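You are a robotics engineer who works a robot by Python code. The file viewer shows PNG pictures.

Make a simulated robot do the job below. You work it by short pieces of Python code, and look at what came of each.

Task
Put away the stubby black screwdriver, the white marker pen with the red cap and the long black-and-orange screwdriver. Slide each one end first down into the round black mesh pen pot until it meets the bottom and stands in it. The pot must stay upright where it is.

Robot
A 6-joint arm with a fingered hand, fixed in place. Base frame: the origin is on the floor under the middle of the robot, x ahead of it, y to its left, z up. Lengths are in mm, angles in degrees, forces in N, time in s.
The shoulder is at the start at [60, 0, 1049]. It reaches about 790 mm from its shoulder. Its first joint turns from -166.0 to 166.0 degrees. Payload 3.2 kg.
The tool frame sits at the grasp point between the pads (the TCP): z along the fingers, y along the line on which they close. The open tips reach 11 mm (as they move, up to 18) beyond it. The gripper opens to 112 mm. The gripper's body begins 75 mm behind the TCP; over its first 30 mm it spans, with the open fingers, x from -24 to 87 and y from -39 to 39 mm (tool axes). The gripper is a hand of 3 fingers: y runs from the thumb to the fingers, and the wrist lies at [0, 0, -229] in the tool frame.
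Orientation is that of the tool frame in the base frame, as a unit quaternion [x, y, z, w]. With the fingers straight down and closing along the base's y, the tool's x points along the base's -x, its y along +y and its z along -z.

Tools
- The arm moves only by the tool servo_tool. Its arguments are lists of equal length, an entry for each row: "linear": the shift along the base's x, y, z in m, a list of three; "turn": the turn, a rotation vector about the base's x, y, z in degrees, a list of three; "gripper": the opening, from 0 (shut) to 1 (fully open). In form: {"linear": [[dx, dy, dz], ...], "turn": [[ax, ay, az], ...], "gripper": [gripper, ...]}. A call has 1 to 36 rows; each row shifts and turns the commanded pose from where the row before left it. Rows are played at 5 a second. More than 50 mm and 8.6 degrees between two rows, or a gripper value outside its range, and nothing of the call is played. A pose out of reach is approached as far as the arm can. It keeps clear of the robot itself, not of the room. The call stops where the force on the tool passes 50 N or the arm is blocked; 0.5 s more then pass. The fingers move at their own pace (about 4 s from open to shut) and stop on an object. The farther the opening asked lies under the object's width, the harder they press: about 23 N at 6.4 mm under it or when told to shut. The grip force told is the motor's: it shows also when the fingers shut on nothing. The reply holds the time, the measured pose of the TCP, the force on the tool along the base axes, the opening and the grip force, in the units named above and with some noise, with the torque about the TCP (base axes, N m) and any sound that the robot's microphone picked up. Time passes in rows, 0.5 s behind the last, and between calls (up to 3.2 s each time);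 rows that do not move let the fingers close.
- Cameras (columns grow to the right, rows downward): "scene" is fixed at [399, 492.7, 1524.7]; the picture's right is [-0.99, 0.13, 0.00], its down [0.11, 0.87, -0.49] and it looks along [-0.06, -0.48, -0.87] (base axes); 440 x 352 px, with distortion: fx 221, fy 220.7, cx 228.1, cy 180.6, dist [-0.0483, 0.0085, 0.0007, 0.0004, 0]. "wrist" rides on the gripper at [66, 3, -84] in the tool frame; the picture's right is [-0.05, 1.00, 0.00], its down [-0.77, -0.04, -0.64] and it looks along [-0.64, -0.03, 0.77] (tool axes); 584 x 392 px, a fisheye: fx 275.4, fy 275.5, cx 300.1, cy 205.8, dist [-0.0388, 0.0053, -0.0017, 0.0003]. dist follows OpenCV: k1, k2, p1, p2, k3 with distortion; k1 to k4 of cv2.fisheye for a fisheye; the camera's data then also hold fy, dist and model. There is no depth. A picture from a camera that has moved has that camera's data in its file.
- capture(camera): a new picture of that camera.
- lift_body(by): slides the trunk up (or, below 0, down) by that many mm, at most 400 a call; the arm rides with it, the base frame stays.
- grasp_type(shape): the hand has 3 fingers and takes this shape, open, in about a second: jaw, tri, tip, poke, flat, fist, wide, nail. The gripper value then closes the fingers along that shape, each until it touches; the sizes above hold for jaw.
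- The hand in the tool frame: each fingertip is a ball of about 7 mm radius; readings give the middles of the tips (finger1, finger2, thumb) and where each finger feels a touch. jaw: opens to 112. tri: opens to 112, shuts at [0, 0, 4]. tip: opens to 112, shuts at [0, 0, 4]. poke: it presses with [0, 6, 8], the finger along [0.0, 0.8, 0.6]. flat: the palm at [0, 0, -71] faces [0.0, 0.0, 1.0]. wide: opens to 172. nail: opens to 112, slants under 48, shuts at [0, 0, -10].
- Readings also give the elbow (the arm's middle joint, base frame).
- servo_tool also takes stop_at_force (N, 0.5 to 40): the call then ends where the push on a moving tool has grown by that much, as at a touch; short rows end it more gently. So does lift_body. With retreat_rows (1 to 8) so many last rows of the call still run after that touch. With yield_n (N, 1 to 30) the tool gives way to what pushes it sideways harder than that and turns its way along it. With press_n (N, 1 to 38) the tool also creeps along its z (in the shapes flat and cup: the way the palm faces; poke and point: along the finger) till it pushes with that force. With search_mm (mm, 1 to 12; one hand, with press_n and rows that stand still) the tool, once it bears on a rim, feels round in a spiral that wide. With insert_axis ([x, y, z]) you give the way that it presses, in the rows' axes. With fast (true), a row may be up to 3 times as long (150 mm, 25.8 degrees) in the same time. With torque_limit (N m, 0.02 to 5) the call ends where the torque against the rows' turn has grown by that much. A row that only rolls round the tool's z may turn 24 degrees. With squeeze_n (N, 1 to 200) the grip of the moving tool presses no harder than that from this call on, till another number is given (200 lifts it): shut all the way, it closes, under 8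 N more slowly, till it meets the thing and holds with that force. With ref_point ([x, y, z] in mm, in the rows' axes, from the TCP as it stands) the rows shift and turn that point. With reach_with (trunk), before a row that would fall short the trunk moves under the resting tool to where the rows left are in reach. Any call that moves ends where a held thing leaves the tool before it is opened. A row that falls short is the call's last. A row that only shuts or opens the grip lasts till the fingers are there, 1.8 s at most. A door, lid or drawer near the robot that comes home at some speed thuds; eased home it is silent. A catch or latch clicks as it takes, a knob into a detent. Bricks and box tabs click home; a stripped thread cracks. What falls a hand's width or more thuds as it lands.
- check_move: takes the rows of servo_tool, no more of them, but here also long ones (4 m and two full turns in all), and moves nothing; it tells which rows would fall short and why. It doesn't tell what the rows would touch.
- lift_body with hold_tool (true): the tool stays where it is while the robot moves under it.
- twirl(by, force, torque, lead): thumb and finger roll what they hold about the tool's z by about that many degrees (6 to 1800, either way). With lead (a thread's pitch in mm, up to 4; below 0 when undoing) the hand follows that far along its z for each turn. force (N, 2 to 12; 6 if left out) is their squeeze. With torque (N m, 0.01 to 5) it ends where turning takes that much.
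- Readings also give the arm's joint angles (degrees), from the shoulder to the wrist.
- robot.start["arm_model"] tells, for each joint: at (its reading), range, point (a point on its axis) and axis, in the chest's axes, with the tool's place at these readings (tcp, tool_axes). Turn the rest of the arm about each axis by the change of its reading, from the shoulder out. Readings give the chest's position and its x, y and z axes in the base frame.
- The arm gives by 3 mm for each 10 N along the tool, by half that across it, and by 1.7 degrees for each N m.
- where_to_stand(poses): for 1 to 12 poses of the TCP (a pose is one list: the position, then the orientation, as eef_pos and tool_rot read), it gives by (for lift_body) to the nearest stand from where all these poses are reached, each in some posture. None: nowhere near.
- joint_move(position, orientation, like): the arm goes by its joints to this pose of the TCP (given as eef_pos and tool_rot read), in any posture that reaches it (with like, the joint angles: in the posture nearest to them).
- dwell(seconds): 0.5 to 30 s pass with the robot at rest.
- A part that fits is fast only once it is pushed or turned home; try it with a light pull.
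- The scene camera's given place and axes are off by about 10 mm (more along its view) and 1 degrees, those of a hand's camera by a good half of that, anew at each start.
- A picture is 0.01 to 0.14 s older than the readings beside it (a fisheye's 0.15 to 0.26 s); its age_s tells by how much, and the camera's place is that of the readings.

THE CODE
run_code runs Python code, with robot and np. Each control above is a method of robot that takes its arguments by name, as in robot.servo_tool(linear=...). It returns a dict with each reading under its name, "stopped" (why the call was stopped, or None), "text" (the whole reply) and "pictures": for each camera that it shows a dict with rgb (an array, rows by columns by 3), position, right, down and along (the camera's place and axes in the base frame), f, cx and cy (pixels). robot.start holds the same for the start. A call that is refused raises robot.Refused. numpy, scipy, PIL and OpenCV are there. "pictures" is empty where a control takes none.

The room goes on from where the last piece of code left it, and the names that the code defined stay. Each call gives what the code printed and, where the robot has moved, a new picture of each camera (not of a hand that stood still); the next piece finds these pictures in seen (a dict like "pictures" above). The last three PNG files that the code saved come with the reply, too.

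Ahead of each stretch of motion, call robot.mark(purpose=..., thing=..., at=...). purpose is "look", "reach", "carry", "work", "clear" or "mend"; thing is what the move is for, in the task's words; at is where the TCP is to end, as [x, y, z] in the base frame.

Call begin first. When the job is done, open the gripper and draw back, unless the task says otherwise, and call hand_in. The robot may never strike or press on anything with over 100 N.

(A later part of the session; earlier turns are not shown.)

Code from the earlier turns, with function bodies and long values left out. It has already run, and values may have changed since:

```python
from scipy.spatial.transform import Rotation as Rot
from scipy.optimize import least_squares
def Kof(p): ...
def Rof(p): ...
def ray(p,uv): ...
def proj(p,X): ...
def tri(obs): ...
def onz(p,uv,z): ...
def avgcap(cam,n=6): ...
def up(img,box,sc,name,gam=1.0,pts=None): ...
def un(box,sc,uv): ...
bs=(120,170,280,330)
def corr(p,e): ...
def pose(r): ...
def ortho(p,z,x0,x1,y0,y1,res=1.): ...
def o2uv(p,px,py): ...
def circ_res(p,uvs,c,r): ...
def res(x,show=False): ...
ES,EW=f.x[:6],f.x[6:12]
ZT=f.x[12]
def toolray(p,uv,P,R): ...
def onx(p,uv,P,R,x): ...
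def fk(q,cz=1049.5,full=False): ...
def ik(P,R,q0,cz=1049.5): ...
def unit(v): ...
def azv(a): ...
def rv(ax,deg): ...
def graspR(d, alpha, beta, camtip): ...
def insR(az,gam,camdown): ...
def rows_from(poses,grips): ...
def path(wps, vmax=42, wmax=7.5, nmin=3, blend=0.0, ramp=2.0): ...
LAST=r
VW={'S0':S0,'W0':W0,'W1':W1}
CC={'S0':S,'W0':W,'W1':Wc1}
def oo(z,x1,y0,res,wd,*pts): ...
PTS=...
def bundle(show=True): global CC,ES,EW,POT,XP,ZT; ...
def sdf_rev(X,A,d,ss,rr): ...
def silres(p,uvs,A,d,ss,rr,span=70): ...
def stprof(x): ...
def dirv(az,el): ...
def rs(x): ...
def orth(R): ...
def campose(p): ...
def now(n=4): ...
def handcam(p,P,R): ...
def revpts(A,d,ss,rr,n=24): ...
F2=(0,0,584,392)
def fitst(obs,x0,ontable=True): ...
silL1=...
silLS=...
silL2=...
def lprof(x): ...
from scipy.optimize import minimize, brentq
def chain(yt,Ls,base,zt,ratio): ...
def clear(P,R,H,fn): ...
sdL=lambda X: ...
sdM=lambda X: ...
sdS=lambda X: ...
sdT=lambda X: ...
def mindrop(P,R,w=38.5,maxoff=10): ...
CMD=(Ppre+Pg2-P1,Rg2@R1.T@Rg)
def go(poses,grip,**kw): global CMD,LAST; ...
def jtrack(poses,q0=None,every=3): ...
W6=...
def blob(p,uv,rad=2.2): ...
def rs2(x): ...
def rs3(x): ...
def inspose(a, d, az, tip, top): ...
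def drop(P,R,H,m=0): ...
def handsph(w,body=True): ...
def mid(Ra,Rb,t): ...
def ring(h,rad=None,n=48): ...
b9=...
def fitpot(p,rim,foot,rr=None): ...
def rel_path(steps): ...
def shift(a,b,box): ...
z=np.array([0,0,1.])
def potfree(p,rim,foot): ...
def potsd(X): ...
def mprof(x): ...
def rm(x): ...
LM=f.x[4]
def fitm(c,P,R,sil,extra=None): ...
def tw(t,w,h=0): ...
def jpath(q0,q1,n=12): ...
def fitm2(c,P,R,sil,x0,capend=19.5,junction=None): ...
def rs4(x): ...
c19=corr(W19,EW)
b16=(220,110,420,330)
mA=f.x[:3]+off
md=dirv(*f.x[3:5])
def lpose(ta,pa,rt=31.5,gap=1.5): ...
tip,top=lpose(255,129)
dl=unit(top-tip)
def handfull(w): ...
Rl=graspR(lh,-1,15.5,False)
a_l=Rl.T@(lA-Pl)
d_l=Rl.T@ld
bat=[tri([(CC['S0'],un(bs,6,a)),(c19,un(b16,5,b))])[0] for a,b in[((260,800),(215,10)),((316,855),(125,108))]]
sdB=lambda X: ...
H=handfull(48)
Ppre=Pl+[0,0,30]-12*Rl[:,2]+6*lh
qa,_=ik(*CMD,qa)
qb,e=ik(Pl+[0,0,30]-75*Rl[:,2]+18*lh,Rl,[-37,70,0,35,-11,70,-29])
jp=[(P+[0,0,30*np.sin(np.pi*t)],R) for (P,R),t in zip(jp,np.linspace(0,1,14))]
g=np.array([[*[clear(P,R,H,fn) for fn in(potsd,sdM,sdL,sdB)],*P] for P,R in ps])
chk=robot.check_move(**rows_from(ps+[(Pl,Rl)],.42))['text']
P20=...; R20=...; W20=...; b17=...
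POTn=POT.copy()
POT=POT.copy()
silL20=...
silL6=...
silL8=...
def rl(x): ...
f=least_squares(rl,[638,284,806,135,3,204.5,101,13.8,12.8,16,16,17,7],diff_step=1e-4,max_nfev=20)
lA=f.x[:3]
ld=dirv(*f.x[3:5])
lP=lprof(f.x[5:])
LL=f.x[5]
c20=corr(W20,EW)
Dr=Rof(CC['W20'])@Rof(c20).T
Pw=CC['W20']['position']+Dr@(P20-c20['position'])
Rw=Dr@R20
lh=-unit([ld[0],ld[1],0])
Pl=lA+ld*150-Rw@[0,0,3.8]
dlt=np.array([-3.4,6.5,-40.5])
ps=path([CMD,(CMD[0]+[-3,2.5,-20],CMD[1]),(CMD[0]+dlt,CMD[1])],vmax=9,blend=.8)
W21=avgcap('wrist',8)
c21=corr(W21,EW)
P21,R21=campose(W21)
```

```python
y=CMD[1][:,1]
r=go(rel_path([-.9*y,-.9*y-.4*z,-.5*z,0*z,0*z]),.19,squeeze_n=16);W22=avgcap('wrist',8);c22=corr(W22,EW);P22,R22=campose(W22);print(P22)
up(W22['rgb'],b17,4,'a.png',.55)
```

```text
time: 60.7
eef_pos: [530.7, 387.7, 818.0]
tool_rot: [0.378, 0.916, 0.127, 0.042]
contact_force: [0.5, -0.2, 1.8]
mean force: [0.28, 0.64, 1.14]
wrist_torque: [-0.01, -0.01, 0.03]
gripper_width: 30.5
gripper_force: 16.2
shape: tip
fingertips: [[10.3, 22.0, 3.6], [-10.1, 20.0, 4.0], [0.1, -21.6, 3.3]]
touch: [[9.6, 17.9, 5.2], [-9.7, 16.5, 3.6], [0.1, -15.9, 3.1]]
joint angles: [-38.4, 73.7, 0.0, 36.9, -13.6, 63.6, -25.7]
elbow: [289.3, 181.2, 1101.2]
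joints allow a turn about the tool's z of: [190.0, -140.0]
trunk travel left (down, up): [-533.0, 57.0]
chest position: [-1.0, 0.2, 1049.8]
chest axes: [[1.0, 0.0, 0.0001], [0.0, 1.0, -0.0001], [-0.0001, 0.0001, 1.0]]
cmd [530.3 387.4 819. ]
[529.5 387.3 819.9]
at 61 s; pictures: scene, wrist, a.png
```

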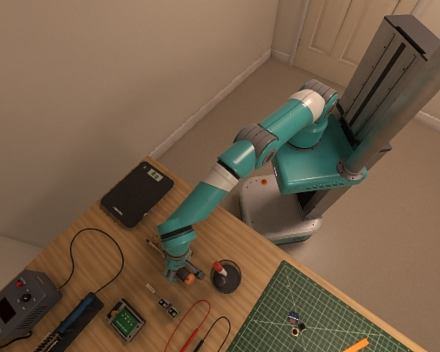

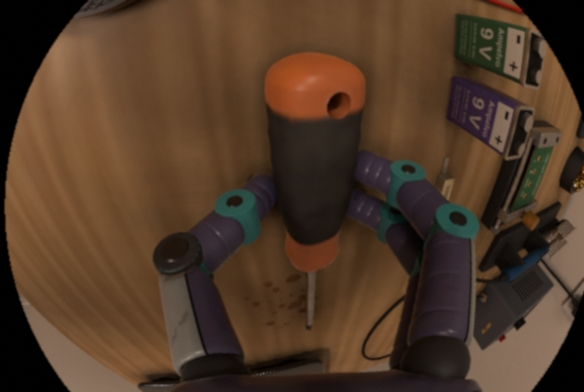

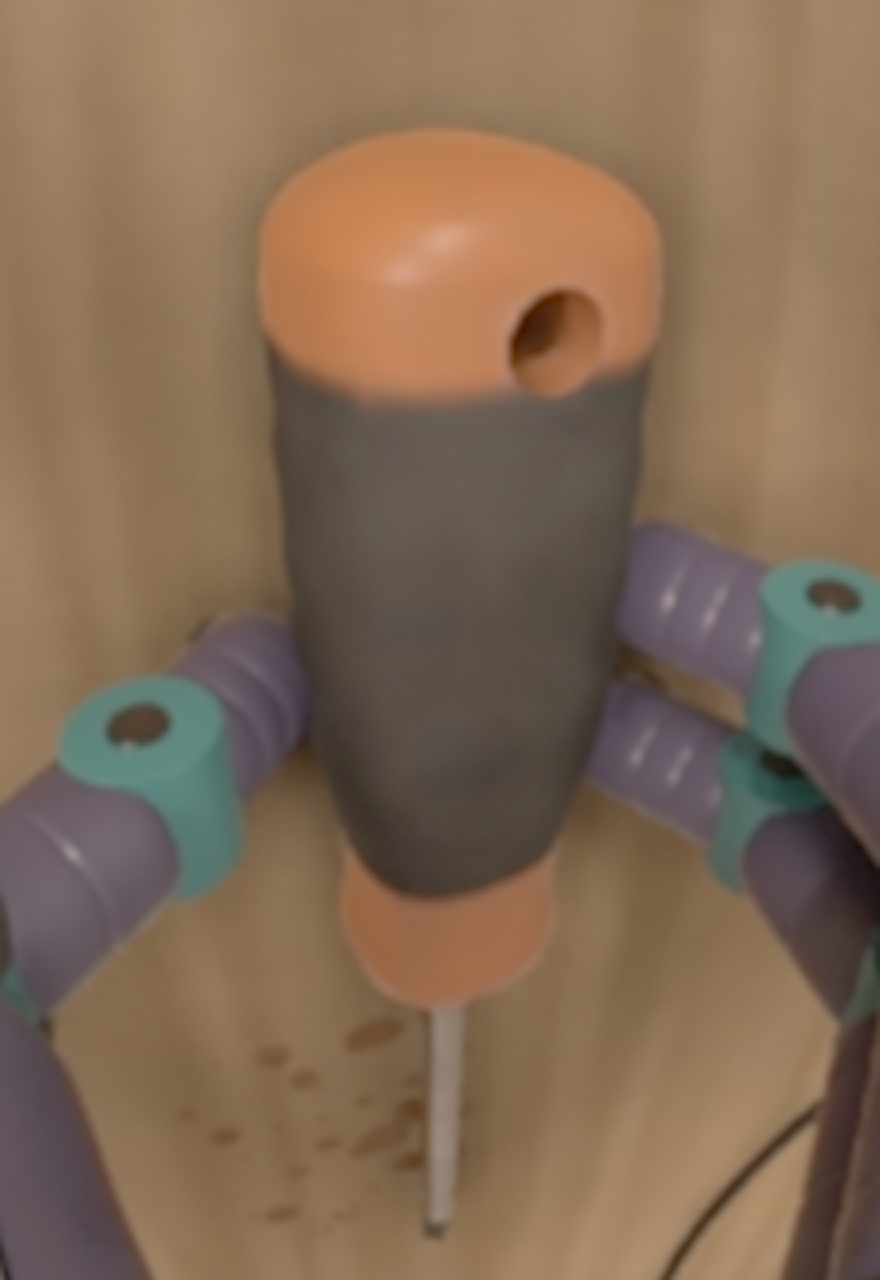

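```python
sil22=[un(b17,4,x) for x in[(440,128),(350,143),(285,188),(540,147),(630,195),(258,260),(663,260),(265,340),(655,360),(277,460),(642,470),(289,590),(622,590),(312,720),(600,720),(343,850),(560,845),(339,905),(554,910),(370,980),(520,975),(427,1020),(466,1020),(427,1200),(454,1200)]]
def fitl(c,P,R,sil,tipuv,x0):
    def rm(x):
        dt=unit([1,x[3],x[4]]);A=P+R@x[:3];d=R@dt;r=list(np.array(silres(c,sil,A,d,*lP,span=110))/.6)+list((proj(c,A)[0]-tipuv)/.4)
        return np.array(r)
    f=least_squares(rm,x0,x_scale=[1,1,1,.01,.01]);print(f.fun);return f.x[:3],unit([1,f.x[3],f.x[4]])
a_l,d_l=fitl(c22,P22,R22,sil22,un(b17,4,(434,1235)),[-149,-3,5,.02,0.]);print(a_l,a_l+149*d_l,a_l+LL*d_l)
ssL=np.r_[np.linspace(0,101,26),np.linspace(101.5,LL,22)];rrL=np.interp(ssL,*lP);OL=revpts(a_l,d_l,ssL,rrL,n=12)
ZF=ZT+3.5;PC=np.array([POT[0],POT[1],ZF])
tip,top=lpose(255,129);dl=unit(top-tip);LAZ=113
Pf,Rf=inspose(a_l,d_l,LAZ,tip,top)
th=PC+[-19,8,106];Ph,Rh=inspose(a_l,d_l,LAZ,th,th+unit(dl+.2*z));print(top-PC,tip-PC,Pf,Ph)
H=handfull(31)
qa,_=ik(CMD[0]+[4,-12,50],CMD[1],LAST['joint angles']);qb,e=ik(Ph,Rh,[-39,52,0,60,49,77,-29]);print(qa,qb,e)
for bump,dy in[(0,0),(25,0),(40,0),(40,25),(50,35)]:
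    jp=jpath(qa,qb,14);jp=[(P+np.array([0,dy*t**2,bump])*np.sin(np.pi*t),R) for (P,R),t in zip(jp,np.linspace(0,1,14))]
    ps=path([CMD]+jp,vmax=26,wmax=6,blend=1.2);ps.append(ps[-1])
    g=np.array([[*[fn(P+OL@R.T).min() for fn in(potsd,sdM,sdS,sdT,sdB)],*[clear(P,R,H,fn) for fn in(potsd,sdM)],np.linalg.norm(P-229*R[:,2]-[60,0,1049])] for P,R in ps]);print(bump,dy,g[2:].min(0),g[:,-1].max(),len(ps))
```

```text
[ 0.   0.3  0.6 -1.6 -0.4  0.1  0.5  0.2  0.5  0.6  1.1  0.7  0.5 -0.8
 -0.2  0.4  1.2  0.7  0.2 -0.6 -2.1 -0.8  0.4 -1.6  0.4  1.3 -0.4]
[-149.6   -3.3    8.6] [-0.8  1.6  3.4] [54.   3.4  1.5]
[-12.7  15.7  93. ] [ -8.2 -30.4   0. ] [379.7 465.2 940.3] [ 369.9  493.2 1050.7]
[-37.2  66.8   0.   40.5 -14.9  67.5 -27.8] [-37.2  49.4   0.   64.6  49.1  82.8 -37.1] 6.823749908013139e-13
0 0 [ -2.7  -8.5   4.1  23.1  58.1   4.9  -9.1 507.3] 548.9222490429604 18
25 0 [ -0.   -8.2   8.4  23.1  58.1  16.7  -3.1 507.3] 548.9222490429604 18
40 0 [  4.   -9.   10.9  23.6  58.2  24.1   4.5 507.3] 548.9222490429604 18
40 25 [ -0.5  -3.7   7.   22.1  58.   22.8   6.3 507.3] 548.9222490429604 19
50 35 [  2.7  -0.6   8.5  22.6  58.1  23.2  10.5 507.3] 548.9222490429604 19
at 61 s; pictures: none, as the robot has not moved
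```

```python
def segd(X,A,d,L,rad): v=X-A;t=np.clip(v@d,0,L);return np.linalg.norm(v-t[...,None]*d,axis=-1)-rad
AL=np.c_[a_l+ssL[:,None]*d_l,rrL];ALL=np.vstack([AL,H[::3],H[-80:]])
rvec=Rot.from_matrix(Rh@CMD[1].T).as_rotvec()
def bez(x,n=30):
    t=np.linspace(0,1,n)[:,None];c=[CMD[0],CMD[0]+[x[0],x[1],x[2]],(CMD[0]+Ph)/2+x[3:6],Ph+x[6:9],Ph]
    P=sum(k*t**i*(1-t)**(4-i)*c[i] for i,k in enumerate((1,4,6,4,1)));u=(3*t**2-2*t**3)*.5+.5*t**1.4
    return P,Rot.from_rotvec(u*rvec).as_matrix()@CMD[1]
def met(x):
    P,R=bez(x);X=P[:,None]+np.einsum('nij,kj->nki',R,ALL[:,:3])
    return P,(segd(X,mA,md,LM,9.5)-ALL[:,3]).min(1),(potsd(X)-ALL[:,3]).min(1),(X[...,2]-ALL[:,3]).min(1)-ZT,np.linalg.norm(P-229*R[:,:,2]-[60,0,1049],axis=1)
def cost(x):
    P,gm,gp,gt,w=met(x);t=np.linspace(0,1,len(P));h=lambda v:np.maximum(v,0)
    return (np.diff(P,axis=0)**2).sum()*.1+(h(np.minimum(26,18+80*t)-gm)**2).sum()*3+(h(np.minimum(np.minimum(20,9+120*t),12+80*(1-t))-gp)**2).sum()*3+(h(np.minimum(35,200*t)-gt)**2).sum()*3+(h(w-549)**2).sum()*3
o=minimize(cost,[10,-20,80,10,-30,60,10,-30,20],method='BFGS',options=dict(maxiter=60));print(o.x)
P,R=bez(o.x,40);ps=path(list(zip(P,R)),vmax=26,wmax=6);ps.append(ps[-1])
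g=np.array([[*[fn(P+OL@R.T).min() for fn in(potsd,sdM,sdS,sdT,sdB)],*[clear(P,R,H,fn) for fn in(potsd,sdM)],*P] for P,R in ps]);print(g);jtrack(ps,every=40)
chk=robot.check_move(**rows_from(ps+[(Pf,Rf)],.19))['text'];print(chk)
if chk.startswith('every') and g[1:,[0,1,2,4,5,6]].min()>9 and g[:,1].min()>20:
    robot.mark(purpose='carry',thing='long black-and-orange screwdriver',at=Pf.round(1).tolist())
    r=go(ps,.19);W23=avgcap('wrist',8);c23=corr(W23,EW);P23,R23=campose(W23);print(P23)
    up(W23['rgb'],b17,4,'a.png',.55,pts=proj(c23,P23+revpts(a_l,d_l,*lP,n=16)@R23.T))
    b18=(230,250,410,392);up(W23['rgb'],b18,6,'b.png',.5,pts=proj(c23,np.vstack([ring(POT[2]),ring(POT[4])])))
```

```text
[  37.3  -49.6   81.5   12.9   -0.4   49.8  -44.5 -122.2   21.2]
[[  52.6   79.8   77.    -1.5   55.6    9.4   19.9  530.3  387.4  819. ]
 [  55.    81.    78.1    3.7   56.    12.5   20.7  532.4  384.5  824.4]
 [  60.4   82.8   78.6   20.2   57.5   28.2   24.8  536.6  377.7  841.6]
 [  60.3   77.3   74.1   40.9   63.1   54.3   32.5  535.3  374.2  866.7]
 [  52.4   65.    64.5   55.    76.5   80.6   47.2  527.   375.6  890.7]
 [  44.1   49.3   58.2   66.1   93.7   73.4   68.1  514.4  379.4  912.6]
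 [  45.4   35.7   58.4   75.2  109.8   62.4   57.9  499.2  384.2  932.6]
 [  55.7   31.1   65.3   82.7  126.1   58.6   42.   482.4  389.1  951.2]
 [  62.5   33.6   74.6   89.2  139.2   63.6   32.   464.6  394.1  968.8]
 [  66.4   35.1   80.2   95.2  155.1   75.8   36.7  446.   399.1  985.5]
 [  67.5   33.8   81.7  100.9  169.1   91.9   50.9  426.8  404.4 1001.6]
 [  66.6   36.6   84.9  106.3  178.2  105.5   64.8  407.5  410.4 1017.1]
 [  54.6   34.2   81.   111.2  187.7  119.7   76.9  389.2  417.8 1031.3]
 [  38.7   29.5   69.5  114.9  194.9  132.9   90.8  374.   428.2 1042.9]
 [  23.5   26.9   53.9  116.5  195.5  136.7  104.4  364.   444.3 1051.1]
 [  19.5   27.3   35.9  114.1  187.4  137.5  107.2  363.3  468.8 1053.5]
 [  21.2   33.9   25.4  110.5  177.8  136.8  100.2  368.   487.2 1051.6]
 [  19.5   37.2   23.4  109.1  174.5  136.8   98.3  369.9  493.2 1050.7]
 [  19.5   37.2   23.4  109.1  174.5  136.8   98.3  369.9  493.2 1050.7]]
[[-38.5  73.4  37.8 -13.6  62.7 -25.2]] [-37.2  49.5  64.7  49.2  82.8 -37.1] max step [1.4 3.8 5.2 5.9 4.3 2.8] err 0.0
every row is in reach
fingertips at the last pose, as now bent (base frame): [[398.0, 481.0, 945.0], [398.0, 471.0, 928.0], [360.0, 459.0, 942.0]]
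time: 64.6
eef_pos: [370.8, 493.1, 1051.3]
tool_rot: [0.482, 0.681, 0.277, -0.476]
contact_force: [0.2, 0.6, -0.8]
wrist_torque: [0.02, 0.03, -0.03]
gripper_width: 30.3
gripper_force: 16.6
shape: tip
fingertips: [[10.3, 22.0, 3.6], [-10.1, 20.0, 4.0], [0.1, -21.6, 3.3]]
touch: [[10.5, 16.8, 4.9], [-8.9, 15.1, 3.9], [0.4, -15.9, 3.5]]
joint angles: [-37.2, 49.2, 0.0, 65.1, 49.3, 82.7, -37.3]
elbow: [258.5, 147.8, 1215.9]
joints allow a turn about the tool's z of: [210.0, -130.0]
trunk travel left (down, up): [-533.0, 57.0]
chest position: [-0.9, 0.3, 1049.8]
chest axes: [[1.0, 0.0, 0.0], [0.0, 1.0, -0.0002], [0.0, 0.0002, 1.0]]
cmd [ 369.9  493.2 1050.7]
[ 369.1  492.1 1050.9]
at 65 s; pictures: scene, wrist, a.png, b.png
```

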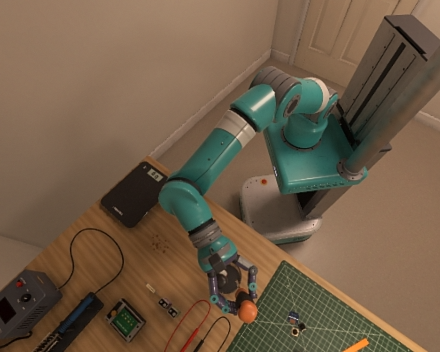

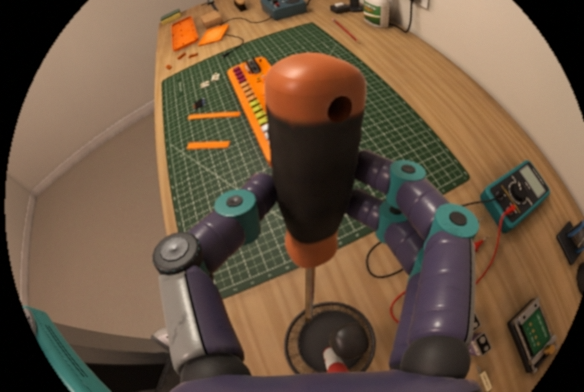

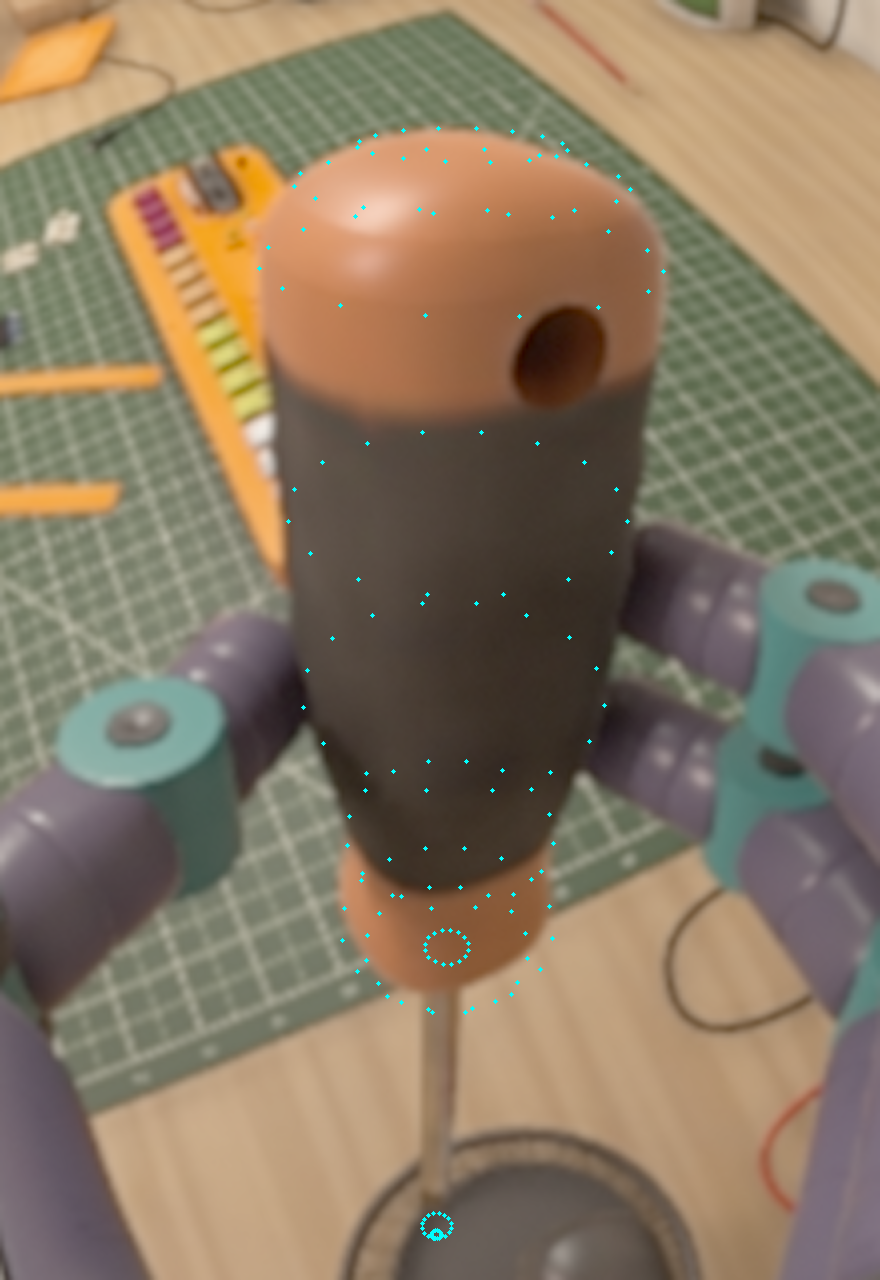

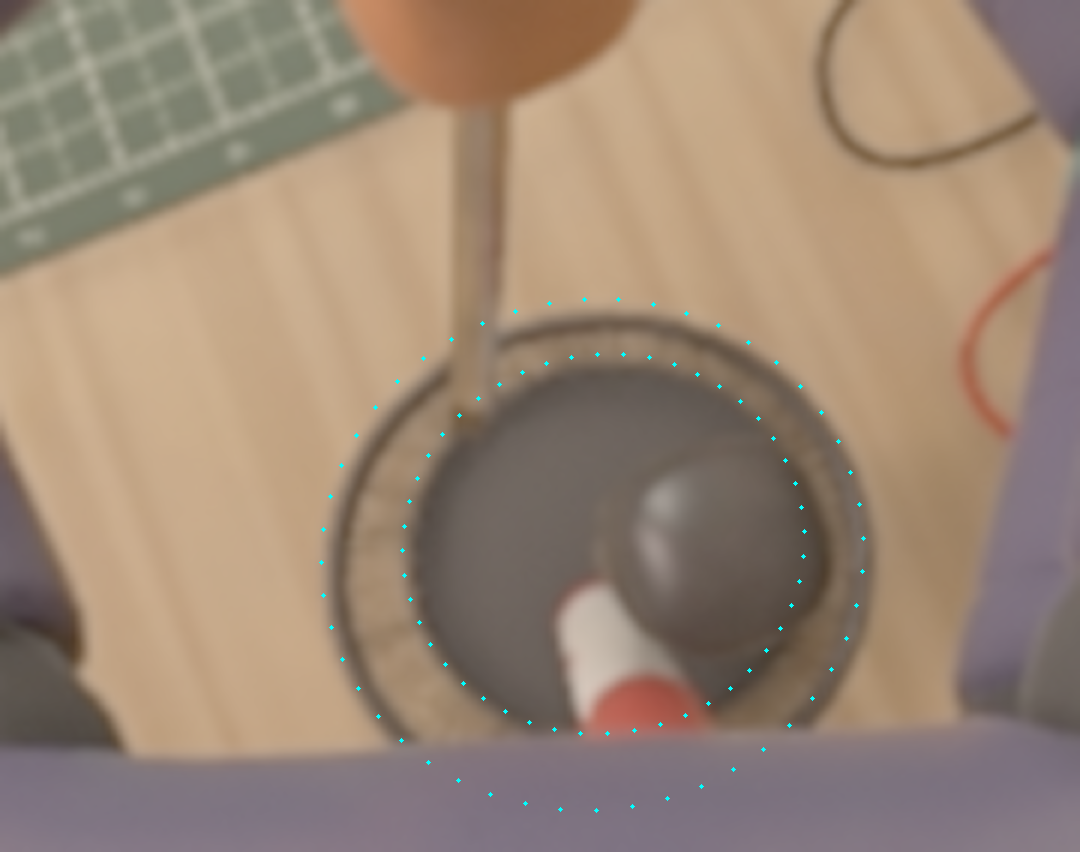

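```python
sil23=[un(b17,4,x) for x in[(440,127),(350,143),(285,190),(540,146),(630,195),(257,260),(667,260),(266,350),(657,360),(276,460),(643,470),(288,590),(623,590),(311,720),(600,720),(342,850),(556,845),(337,895),(552,895),(370,965),(515,960),(422,1010),(459,1010),(420,1170),(449,1170)]]
a_l,d_l=fitl(c23,P23,R23,sil23,un(b18,6,(468,432)),[-149,-3,10,.03,-.05]);print(a_l,a_l+149*d_l,a_l+LL*d_l)
rim23=[un(b18,6,x) for x in[(338,570),(355,480),(405,405),(520,336),(610,320),(700,338),(780,385),(840,460),(868,560),(855,650),(825,715),(350,650),(395,730)]]
foot23=[un(b18,6,x) for x in[(414,560),(432,480),(520,390),(610,365),(690,382),(430,635),(490,715)]]
p23=fitpot(c23,rim23,foot23);print(potfree(c23,rim23,foot23));off=np.array([POT[0],POT[1],ZT+POT[2]])-p23[:3]
print('stubby top',onz(c23,un(b18,6,(730,555)),p23[2]-6)-p23[:3],'marker foot',onz(c23,un(b18,6,(595,618)),p23[2]-90)-p23[:3])
Pn=P23+off;print('tip now',Pn+R23@a_l-PC)
OL=revpts(a_l,d_l,ssL,rrL,n=12)
Pf,Rf=inspose(a_l,d_l,LAZ,tip,top)
tv=tip+32*dl+[-6,-1,0];Pv,Rv=inspose(a_l,d_l,LAZ,tv,top+[-3,-4,0])
ps=path([(Pn,R23),(Pv,Rv)],vmax=14);ps.append(ps[-1])
g=np.array([[*[fn(P+OL@R.T).min() for fn in(potsd,sdM,sdS)],*[clear(P,R,H,fn) for fn in(potsd,sdM)]] for P,R in ps+[(Pf,Rf)]]);print(g);jtrack(ps+[(Pf,Rf)],every=40)
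if g[:-1].min()>5:
    r=go(ps,.19);W24=avgcap('wrist',8);c24=corr(W24,EW);P24,R24=campose(W24);print(P24,Pv);S24=avgcap('scene',8)
    b19=(215,220,425,392);up(W24['rgb'],b19,6,'b.png',.5,pts=proj(c24,np.vstack([ring(POT[2]),ring(POT[4]),[P24+R24@a_l]])))
    up(S24['rgb'],(180,220,280,330),9,'a.png',.55)
```

```text
[-0.2  0.3  0.5 -1.6 -0.7  0.2  0.7  0.2  0.5  0.7  1.1  0.9  0.9 -0.4
  0.6  0.2  1.2  0.7  0.5 -0.9 -2.4 -0.2 -0.4 -0.4 -0.   0.2 -0.5]
[-149.1   -4.    15.1] [-0.6  1.5  4.3] [54.1  3.5  0.3]
[397.3 430.2 892.3 806.7] [-0.2  0.5  0.5  0.1  0.3 -0.3 -0.6 -0.6 -0.2  0.2  1.  -0.3 -0.4 -0.5
 -0.2  0.3  0.6 -0.  -0.5  0.6]
[397.3 430.1 892.3 398.  430.4 810.3]
stubby top [17.3  9.2 -6. ] marker foot [  1.5 -13.1 -90. ]
tip now [-25.6  14.3 109. ]
[[ 17.2  46.7  30.5 142.  103.4]
 [ 14.9  45.2  28.3 138.8 100.6]
 [ 10.1  40.7  23.  129.4  92. ]
 [  8.7  35.3  18.6 116.9  80.8]
 [  9.8  29.7  16.4 104.3  69.8]
 [ 11.   24.1  14.1  91.8  58.9]
 [ 11.8  18.8  12.7  79.4  48.3]
 [ 12.5  14.   11.1  66.9  37.8]
 [ 11.9  10.9  10.   57.6  30.2]
 [ 11.4  10.    9.4  54.5  27.8]
 [ 11.4  10.    9.4  54.5  27.8]
 [  1.6   2.2   1.9  23.8  15.1]]
[[-37.6  48.6  65.2  49.2  82.4 -36.5]] [-35.   57.1  69.7  48.4  77.8 -45.4] max step [0.3 1.6 1.7 0.5 3.1 2.5] err 0.0
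time: 66.7
eef_pos: [382.6, 470.5, 966.3]
tool_rot: [0.5, 0.685, 0.25, -0.467]
contact_force: [0.4, 0.8, -0.7]
wrist_torque: [0.03, 0.0, -0.01]
gripper_width: 29.4
gripper_force: 16.1
shape: tip
fingertips: [[10.3, 20.6, 3.6], [-10.1, 20.0, 4.0], [0.1, -21.6, 3.3]]
touch: [[9.5, 17.1, 5.1], [-8.7, 14.5, 3.7], [-0.1, -17.6, 4.3]]
joint angles: [-34.9, 56.4, 0.0, 67.4, 48.9, 81.3, -43.6]
elbow: [279.0, 149.9, 1185.5]
joints allow a turn about the tool's z of: [210.0, -130.0]
trunk travel left (down, up): [-533.0, 57.0]
chest position: [-0.9, 0.3, 1049.8]
chest axes: [[1.0, 0.0, 0.0], [0.0, 1.0, -0.0002], [0.0, 0.0002, 1.0]]
cmd [382.5 471.5 966.7]
[380.8 471.2 966.3] [379.  472.6 971.7]
at 67 s; pictures: scene, wrist, b.png, a.png
```

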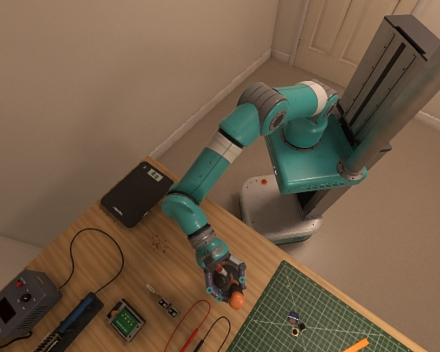

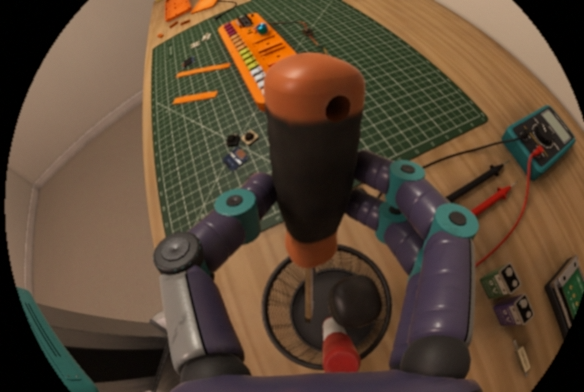

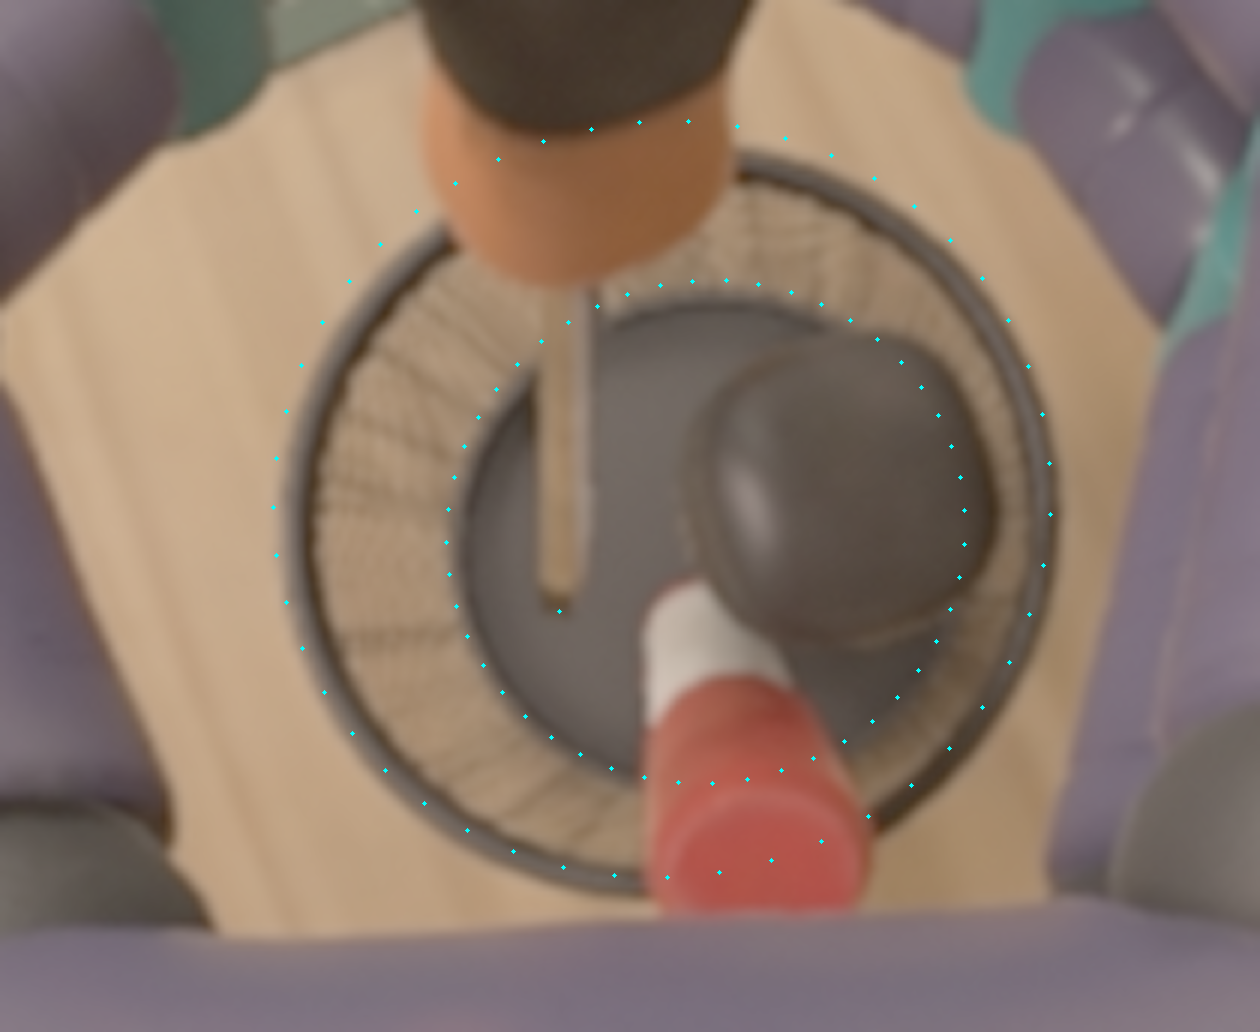

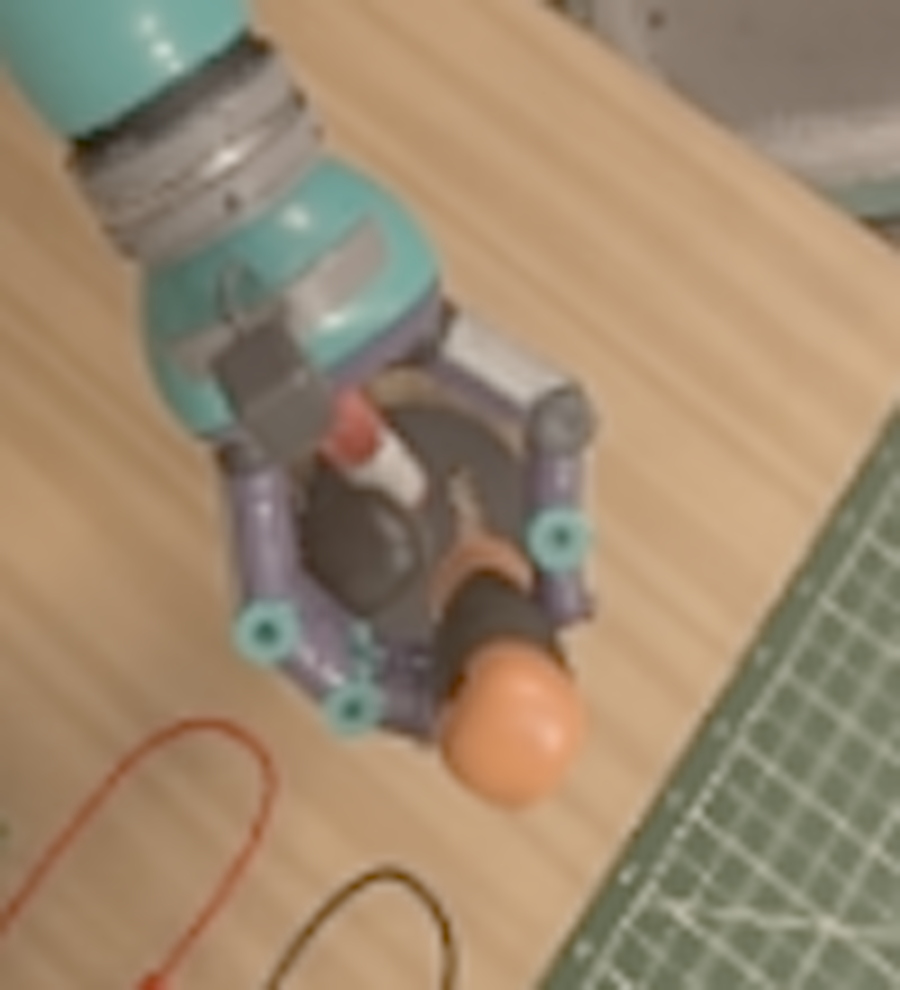

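```python
rim24=[un(b19,6,x) for x in[(293,530),(305,430),(345,330),(420,243),(770,162),(860,200),(950,272),(1015,375),(1046,500),(1032,630),(985,735),(905,812),(620,890),(520,865),(420,805),(345,720),(303,620)]]
foot24=[un(b19,6,x) for x in[(456,550),(470,470),(510,395),(640,310),(720,296),(800,308),(475,650),(530,730),(610,780)]]
p24=fitpot(c24,rim24,foot24);print(potfree(c24,rim24,foot24));off=np.array([POT[0],POT[1],ZT+POT[2]])-p24[:3]
Pn=P24+off;print('off',off,'tip now',Pn+R24@a_l-PC,'marker top',onz(c24,un(b19,6,(765,872)),p24[2]+41)-p24[:3])
Pf,Rf=inspose(a_l,d_l,LAZ,tip+[0,1,0],top)
Pv,Rv=inspose(a_l,d_l,LAZ,tip+[-1.5,3,7],top+[-.5,-2.5,0])
ps=path([(Pn,R24),(Pv,Rv)],vmax=4.6,wmax=2,ramp=1.)
ps+=[(Pv+(Pf-Pv)*t,mid(Rv,Rf,t)) for t in(.25,.45,.65,.83,1)]+[(Pf-h*z,Rf) for h in(1,2,3,4,5)]
g=np.array([[*[fn(P+OL@R.T).min() for fn in(potsd,sdM,sdS)],*[clear(P,R,H,fn) for fn in(potsd,sdM)],(P+R@a_l)[2]-ZF] for P,R in ps]);print(g)
if g[:-5,:5].min()>1:
    r=go(ps,.19,stop_at_force=1.8);W25=avgcap('wrist',8);c25=corr(W25,EW);P25,R25=campose(W25);print('tip',P25+off+R25@a_l-PC)
    up(W25['rgb'],b19,6,'b.png',.5,pts=proj(c25,np.vstack([ring(POT[2])-off,ring(POT[4])-off,[P25+R25@a_l]])))
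```

```text
[396.1 430.4 892.7 805.3] [-0.5 -0.2  0.7  0.8  0.4 -0.1 -0.5 -1.  -0.6  0.1  1.1  0.4 -0.  -0.
 -0.1 -0.1 -0.3 -0.5 -0.4  0.1 -0.1  0.4  0.6 -0.2  0.2  0.2]
[396.1 430.4 892.6 397.  430.5 808. ]
off [-1.4  2.1  4.4] tip now [-15.5 -16.3  27.5] marker top [ 21.5 -25.2  41. ]
[[12.1  9.8  9.1 53.6 26.5 27.5]
 [11.8  9.   8.6 51.8 25.3 25.8]
 [11.1  7.5  8.1 48.1 23.  22.4]
 [10.2  6.3  7.5 44.5 21.  18.9]
 [ 9.2  5.2  7.1 40.9 19.3 15.5]
 [ 7.7  4.5  6.6 37.3 18.  12.1]
 [ 5.7  3.8  6.2 33.8 17.1  8.7]
 [ 4.8  3.5  5.9 32.  16.9  7. ]
 [ 3.2  3.1  5.7 30.1 16.4  5.2]
 [ 2.3  2.8  5.4 28.6 16.   3.8]
 [ 1.3  2.5  4.2 27.  15.7  2.4]
 [ 1.3  2.2  3.2 25.7 15.5  1.2]
 [ 1.5  2.   2.2 24.4 15.2  0. ]
 [ 1.2  1.9  1.5 23.4 14.5 -1. ]
 [ 0.7  1.7  1.  22.4 13.8 -2. ]
 [ 0.1  1.6  1.  21.4 13.1 -3. ]
 [ 0.1  1.5  0.3 20.4 12.5 -4. ]
 [ 0.1  1.3  0.2 19.4 11.9 -5. ]]
time: 69.6
eef_pos: [382.5, 463.6, 939.9]
tool_rot: [0.499, 0.701, 0.247, -0.446]
contact_force: [-0.6, 0.0, 0.8]
wrist_torque: [0.01, 0.02, 0.0]
gripper_width: 29.4
gripper_force: 15.9
shape: tip
fingertips: [[10.3, 20.6, 3.6], [-9.6, 18.7, 3.9], [0.1, -21.6, 3.3]]
touch: [[10.5, 18.0, 4.5], [-9.0, 15.9, 4.1], [0.7, -17.1, 3.9]]
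joint angles: [-34.6, 57.4, 0.0, 69.4, 48.5, 78.6, -46.3]
elbow: [282.9, 151.2, 1178.0]
joints allow a turn about the tool's z of: [210.0, -120.0]
trunk travel left (down, up): [-532.0, 58.0]
chest position: [-1.0, 0.3, 1049.8]
chest axes: [[1.0, 0.0001, 0.0001], [-0.0001, 1.0, -0.0002], [-0.0001, 0.0002, 1.0]]
stopped in row 12: the force on the tool changed by as much as was asked; the commanded pose now lies on the row's line, as far along as the tool got
cmd [382.5 463.6 939.9]
tip [ -8.8 -29.    3.6]
at 70 s; pictures: scene, wrist, b.png
```

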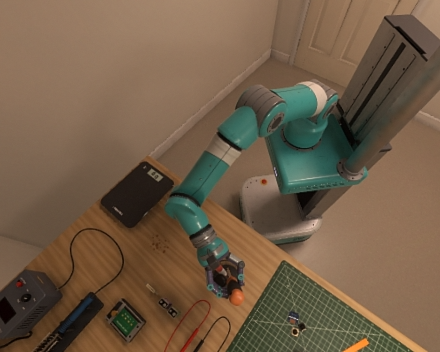

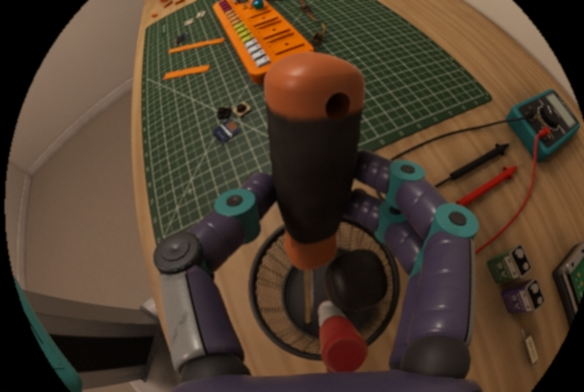

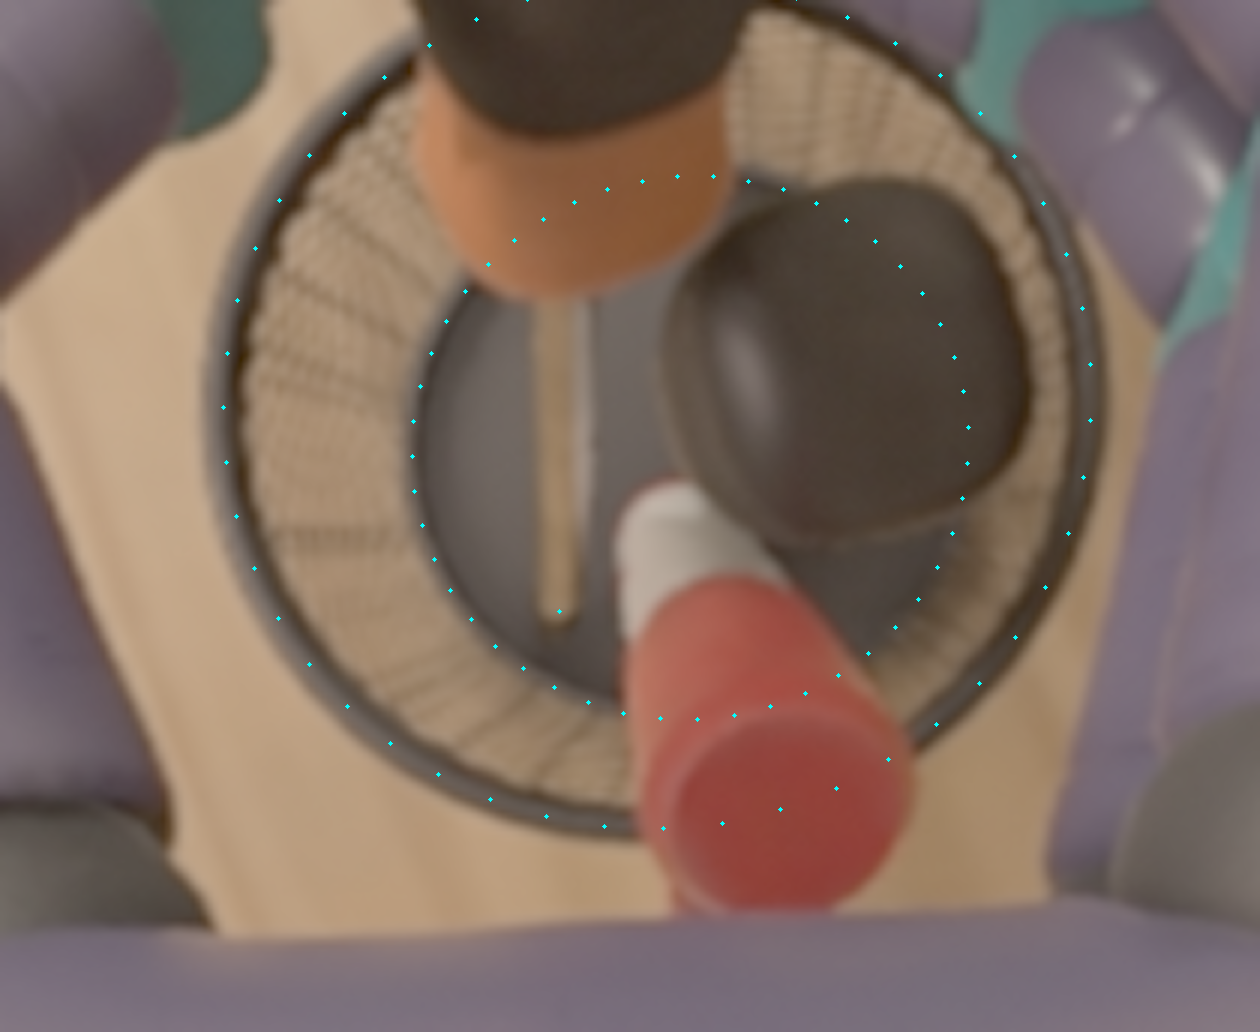

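```python
rim25=[un(b19,6,x) for x in[(212,400),(228,285),(280,170),(370,70),(860,25),(950,85),(1035,185),(1085,300),(1094,430),(1065,560),(1005,670),(930,743),(610,832),(490,805),(380,745),(285,645),(230,525)]]
foot25=[un(b19,6,x) for x in[(408,450),(422,360),(460,285),(760,174),(425,555),(480,640),(570,700)]]
p25=fitpot(c25,rim25,foot25);print(potfree(c25,rim25,foot25));off=np.array([POT[0],POT[1],ZT+POT[2]])-p25[:3];Pn=P25+off
sil25=[un(b19,6,x) for x in[(416,140),(735,160),(450,255),(690,245),(530,340),(594,340),(535,590),(590,590)]]+[(265.3,85),(364.3,85),(309,52.8),(271.5,165),(353.7,165)]
a2,d2=fitl(c25,P25,R25,sil25,un(b19,6,(558,634)),[-149,-3,10,.03,-.05]);print(a2,a2+149*d2)
T=Pn+R25@a2;D=R25@d2;print('tip',T-[POT[0],POT[1],ZT],'lean',np.degrees(np.arccos(D[2])),'axis at rim',T+D*(ZT+96-T[2])/D[2]-PC)
for s_ in(101.3,103,106,110,115):
    X=revpts(T,D,[s_],[np.interp(s_+.02,*lP)],n=48);rho=np.hypot(X[:,0]-POT[0],X[:,1]-POT[1]);i=rho.argmax();print(s_,rho[i].round(1),(X[i,2]-ZT).round(1),sdS(X).min().round(1))
up(W25['rgb'],b17,4,'a.png',.55,pts=proj(c25,P25+revpts(a2,d2,*lP,n=16)@R25.T));S25=avgcap('scene',8);up(S25['rgb'],(195,245,265,320),12,'b.png',.5)
up(W6['rgb'],(480,95,550,175),10,'c.png',.6)
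```

```text
[396.  430.1 895.4 807.9] [ 0.   0.5  0.8  0.9 -1.1 -0.9 -0.5  0.1  0.   0.4  1.   0.8 -0.5 -0.5
 -0.3 -0.3 -0.4 -0.6 -0.2  0.2  0.8 -0.1  0.  -0.3]
[396.  430.  895.4 396.6 430.4 809.9]
[ 0.3  0.6  0.6 -1.4  1.6 -0.6  0.4  1.8 -0.7  0.7 -0.5  0.6  0.7 -0.2
 -0. ]
[-149.8   -4.2   11.7] [-1.   1.2  5.3]
tip [ -7.6 -31.9   5.4] lean 27.560810730504887 axis at rim [-12.9  15.1  92.5]
101.3 29.8 91.6 2.7
103 31.4 92.3 3.3
106 34.2 94.3 4.7
110 35.5 97.9 8.4
115 37.1 102.0 13.3
at 70 s; pictures: a.png, b.png, c.png
```

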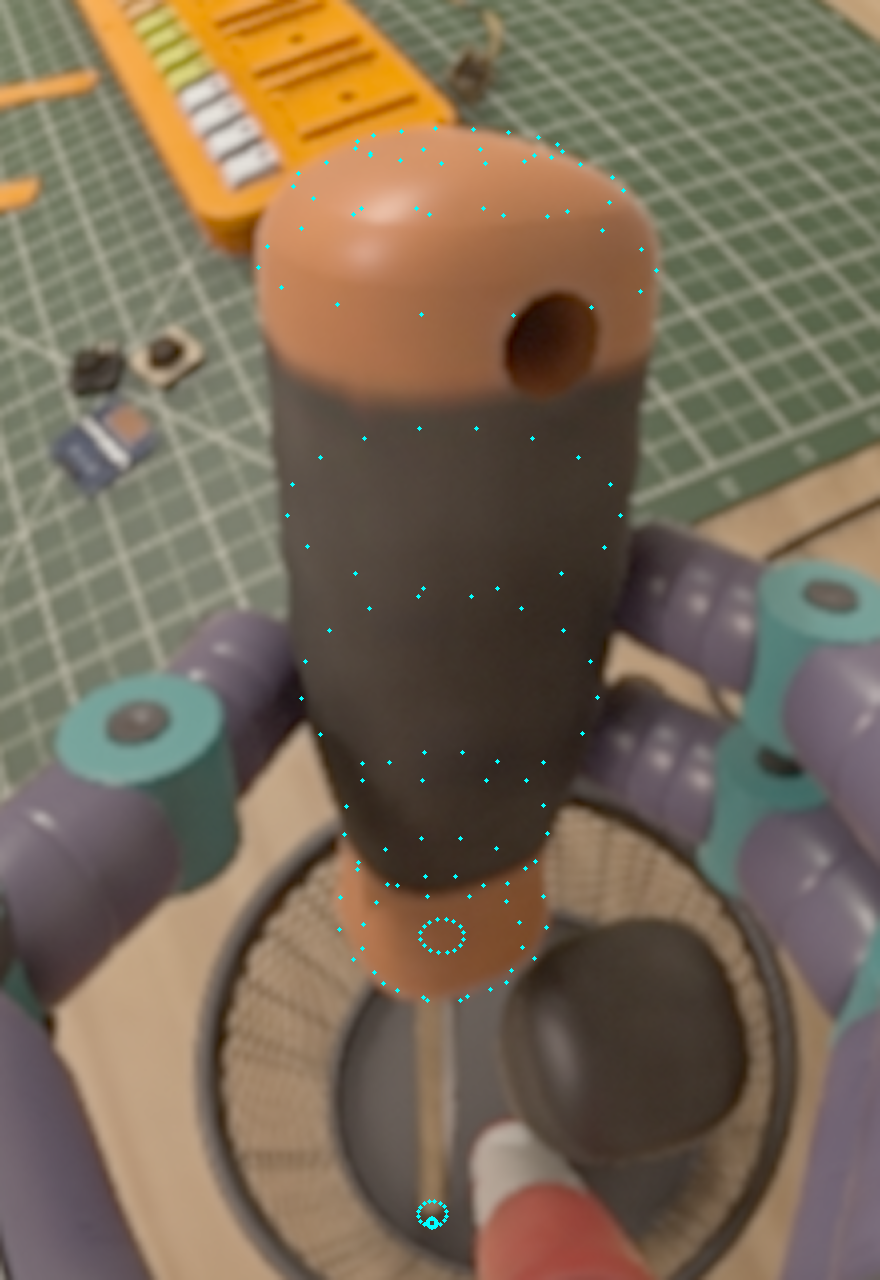

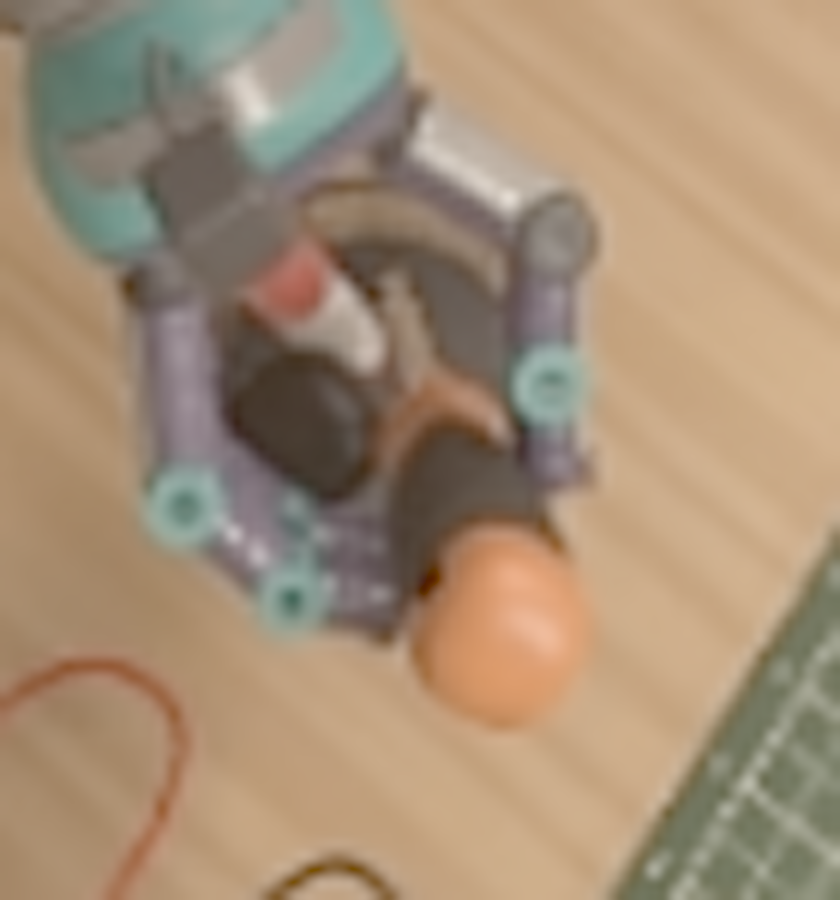

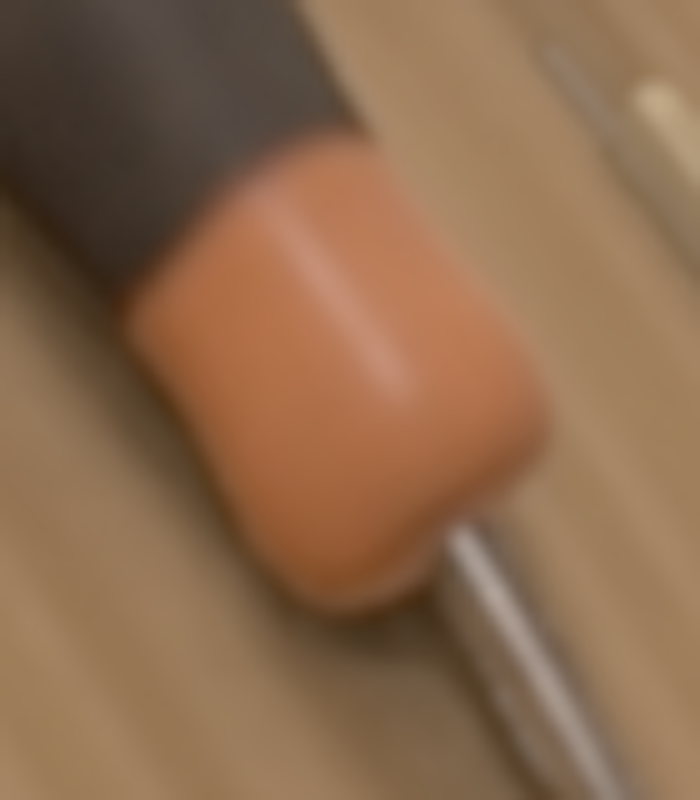

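```python
Tc=CMD[0]+CMD[1]@a2;axl=np.cross(z,unit([D[0]+.08,D[1],0]))
ps=[(Tc+rv(axl,a)@(CMD[0]-Tc),rv(axl,a)@CMD[1]) for a in(0,.35,.7,.9,1,1,1,1,1)]
r=go(ps,[.19,.19,.19,.3,.3,.34,.38,.44])
W26=avgcap('wrist',8);c26=corr(W26,EW);P26,R26=campose(W26);S26=avgcap('scene',8)
up(W26['rgb'],b19,6,'b.png',.5);up(S26['rgb'],(195,245,265,320),12,'a.png',.5)
```

```text
time: 72.0
eef_pos: [383.8, 465.1, 941.0]
tool_rot: [0.503, 0.702, 0.241, -0.443]
contact_force: [0.4, -0.5, -1.2]
mean force: [0.09, 0.06, -0.01]
wrist_torque: [0.03, 0.02, -0.02]
gripper_width: 48.8
gripper_force: 0.0
shape: tip
fingertips: [[10.6, 30.2, 3.5], [-10.0, 30.1, 4.0], [-0.2, -31.8, 3.0]]
joint angles: [-34.8, 57.7, 0.0, 68.2, 47.3, 78.6, -44.3]
elbow: [278.7, 152.0, 1178.6]
joints allow a turn about the tool's z of: [210.0, -120.0]
trunk travel left (down, up): [-532.0, 58.0]
chest position: [-0.9, 0.2, 1049.8]
chest axes: [[1.0, 0.0, 0.0], [0.0, 1.0, -0.0001], [0.0, 0.0001, 1.0]]
cmd [382.6 466.  938.8]
at 72 s; pictures: scene, wrist, b.png, a.png
```

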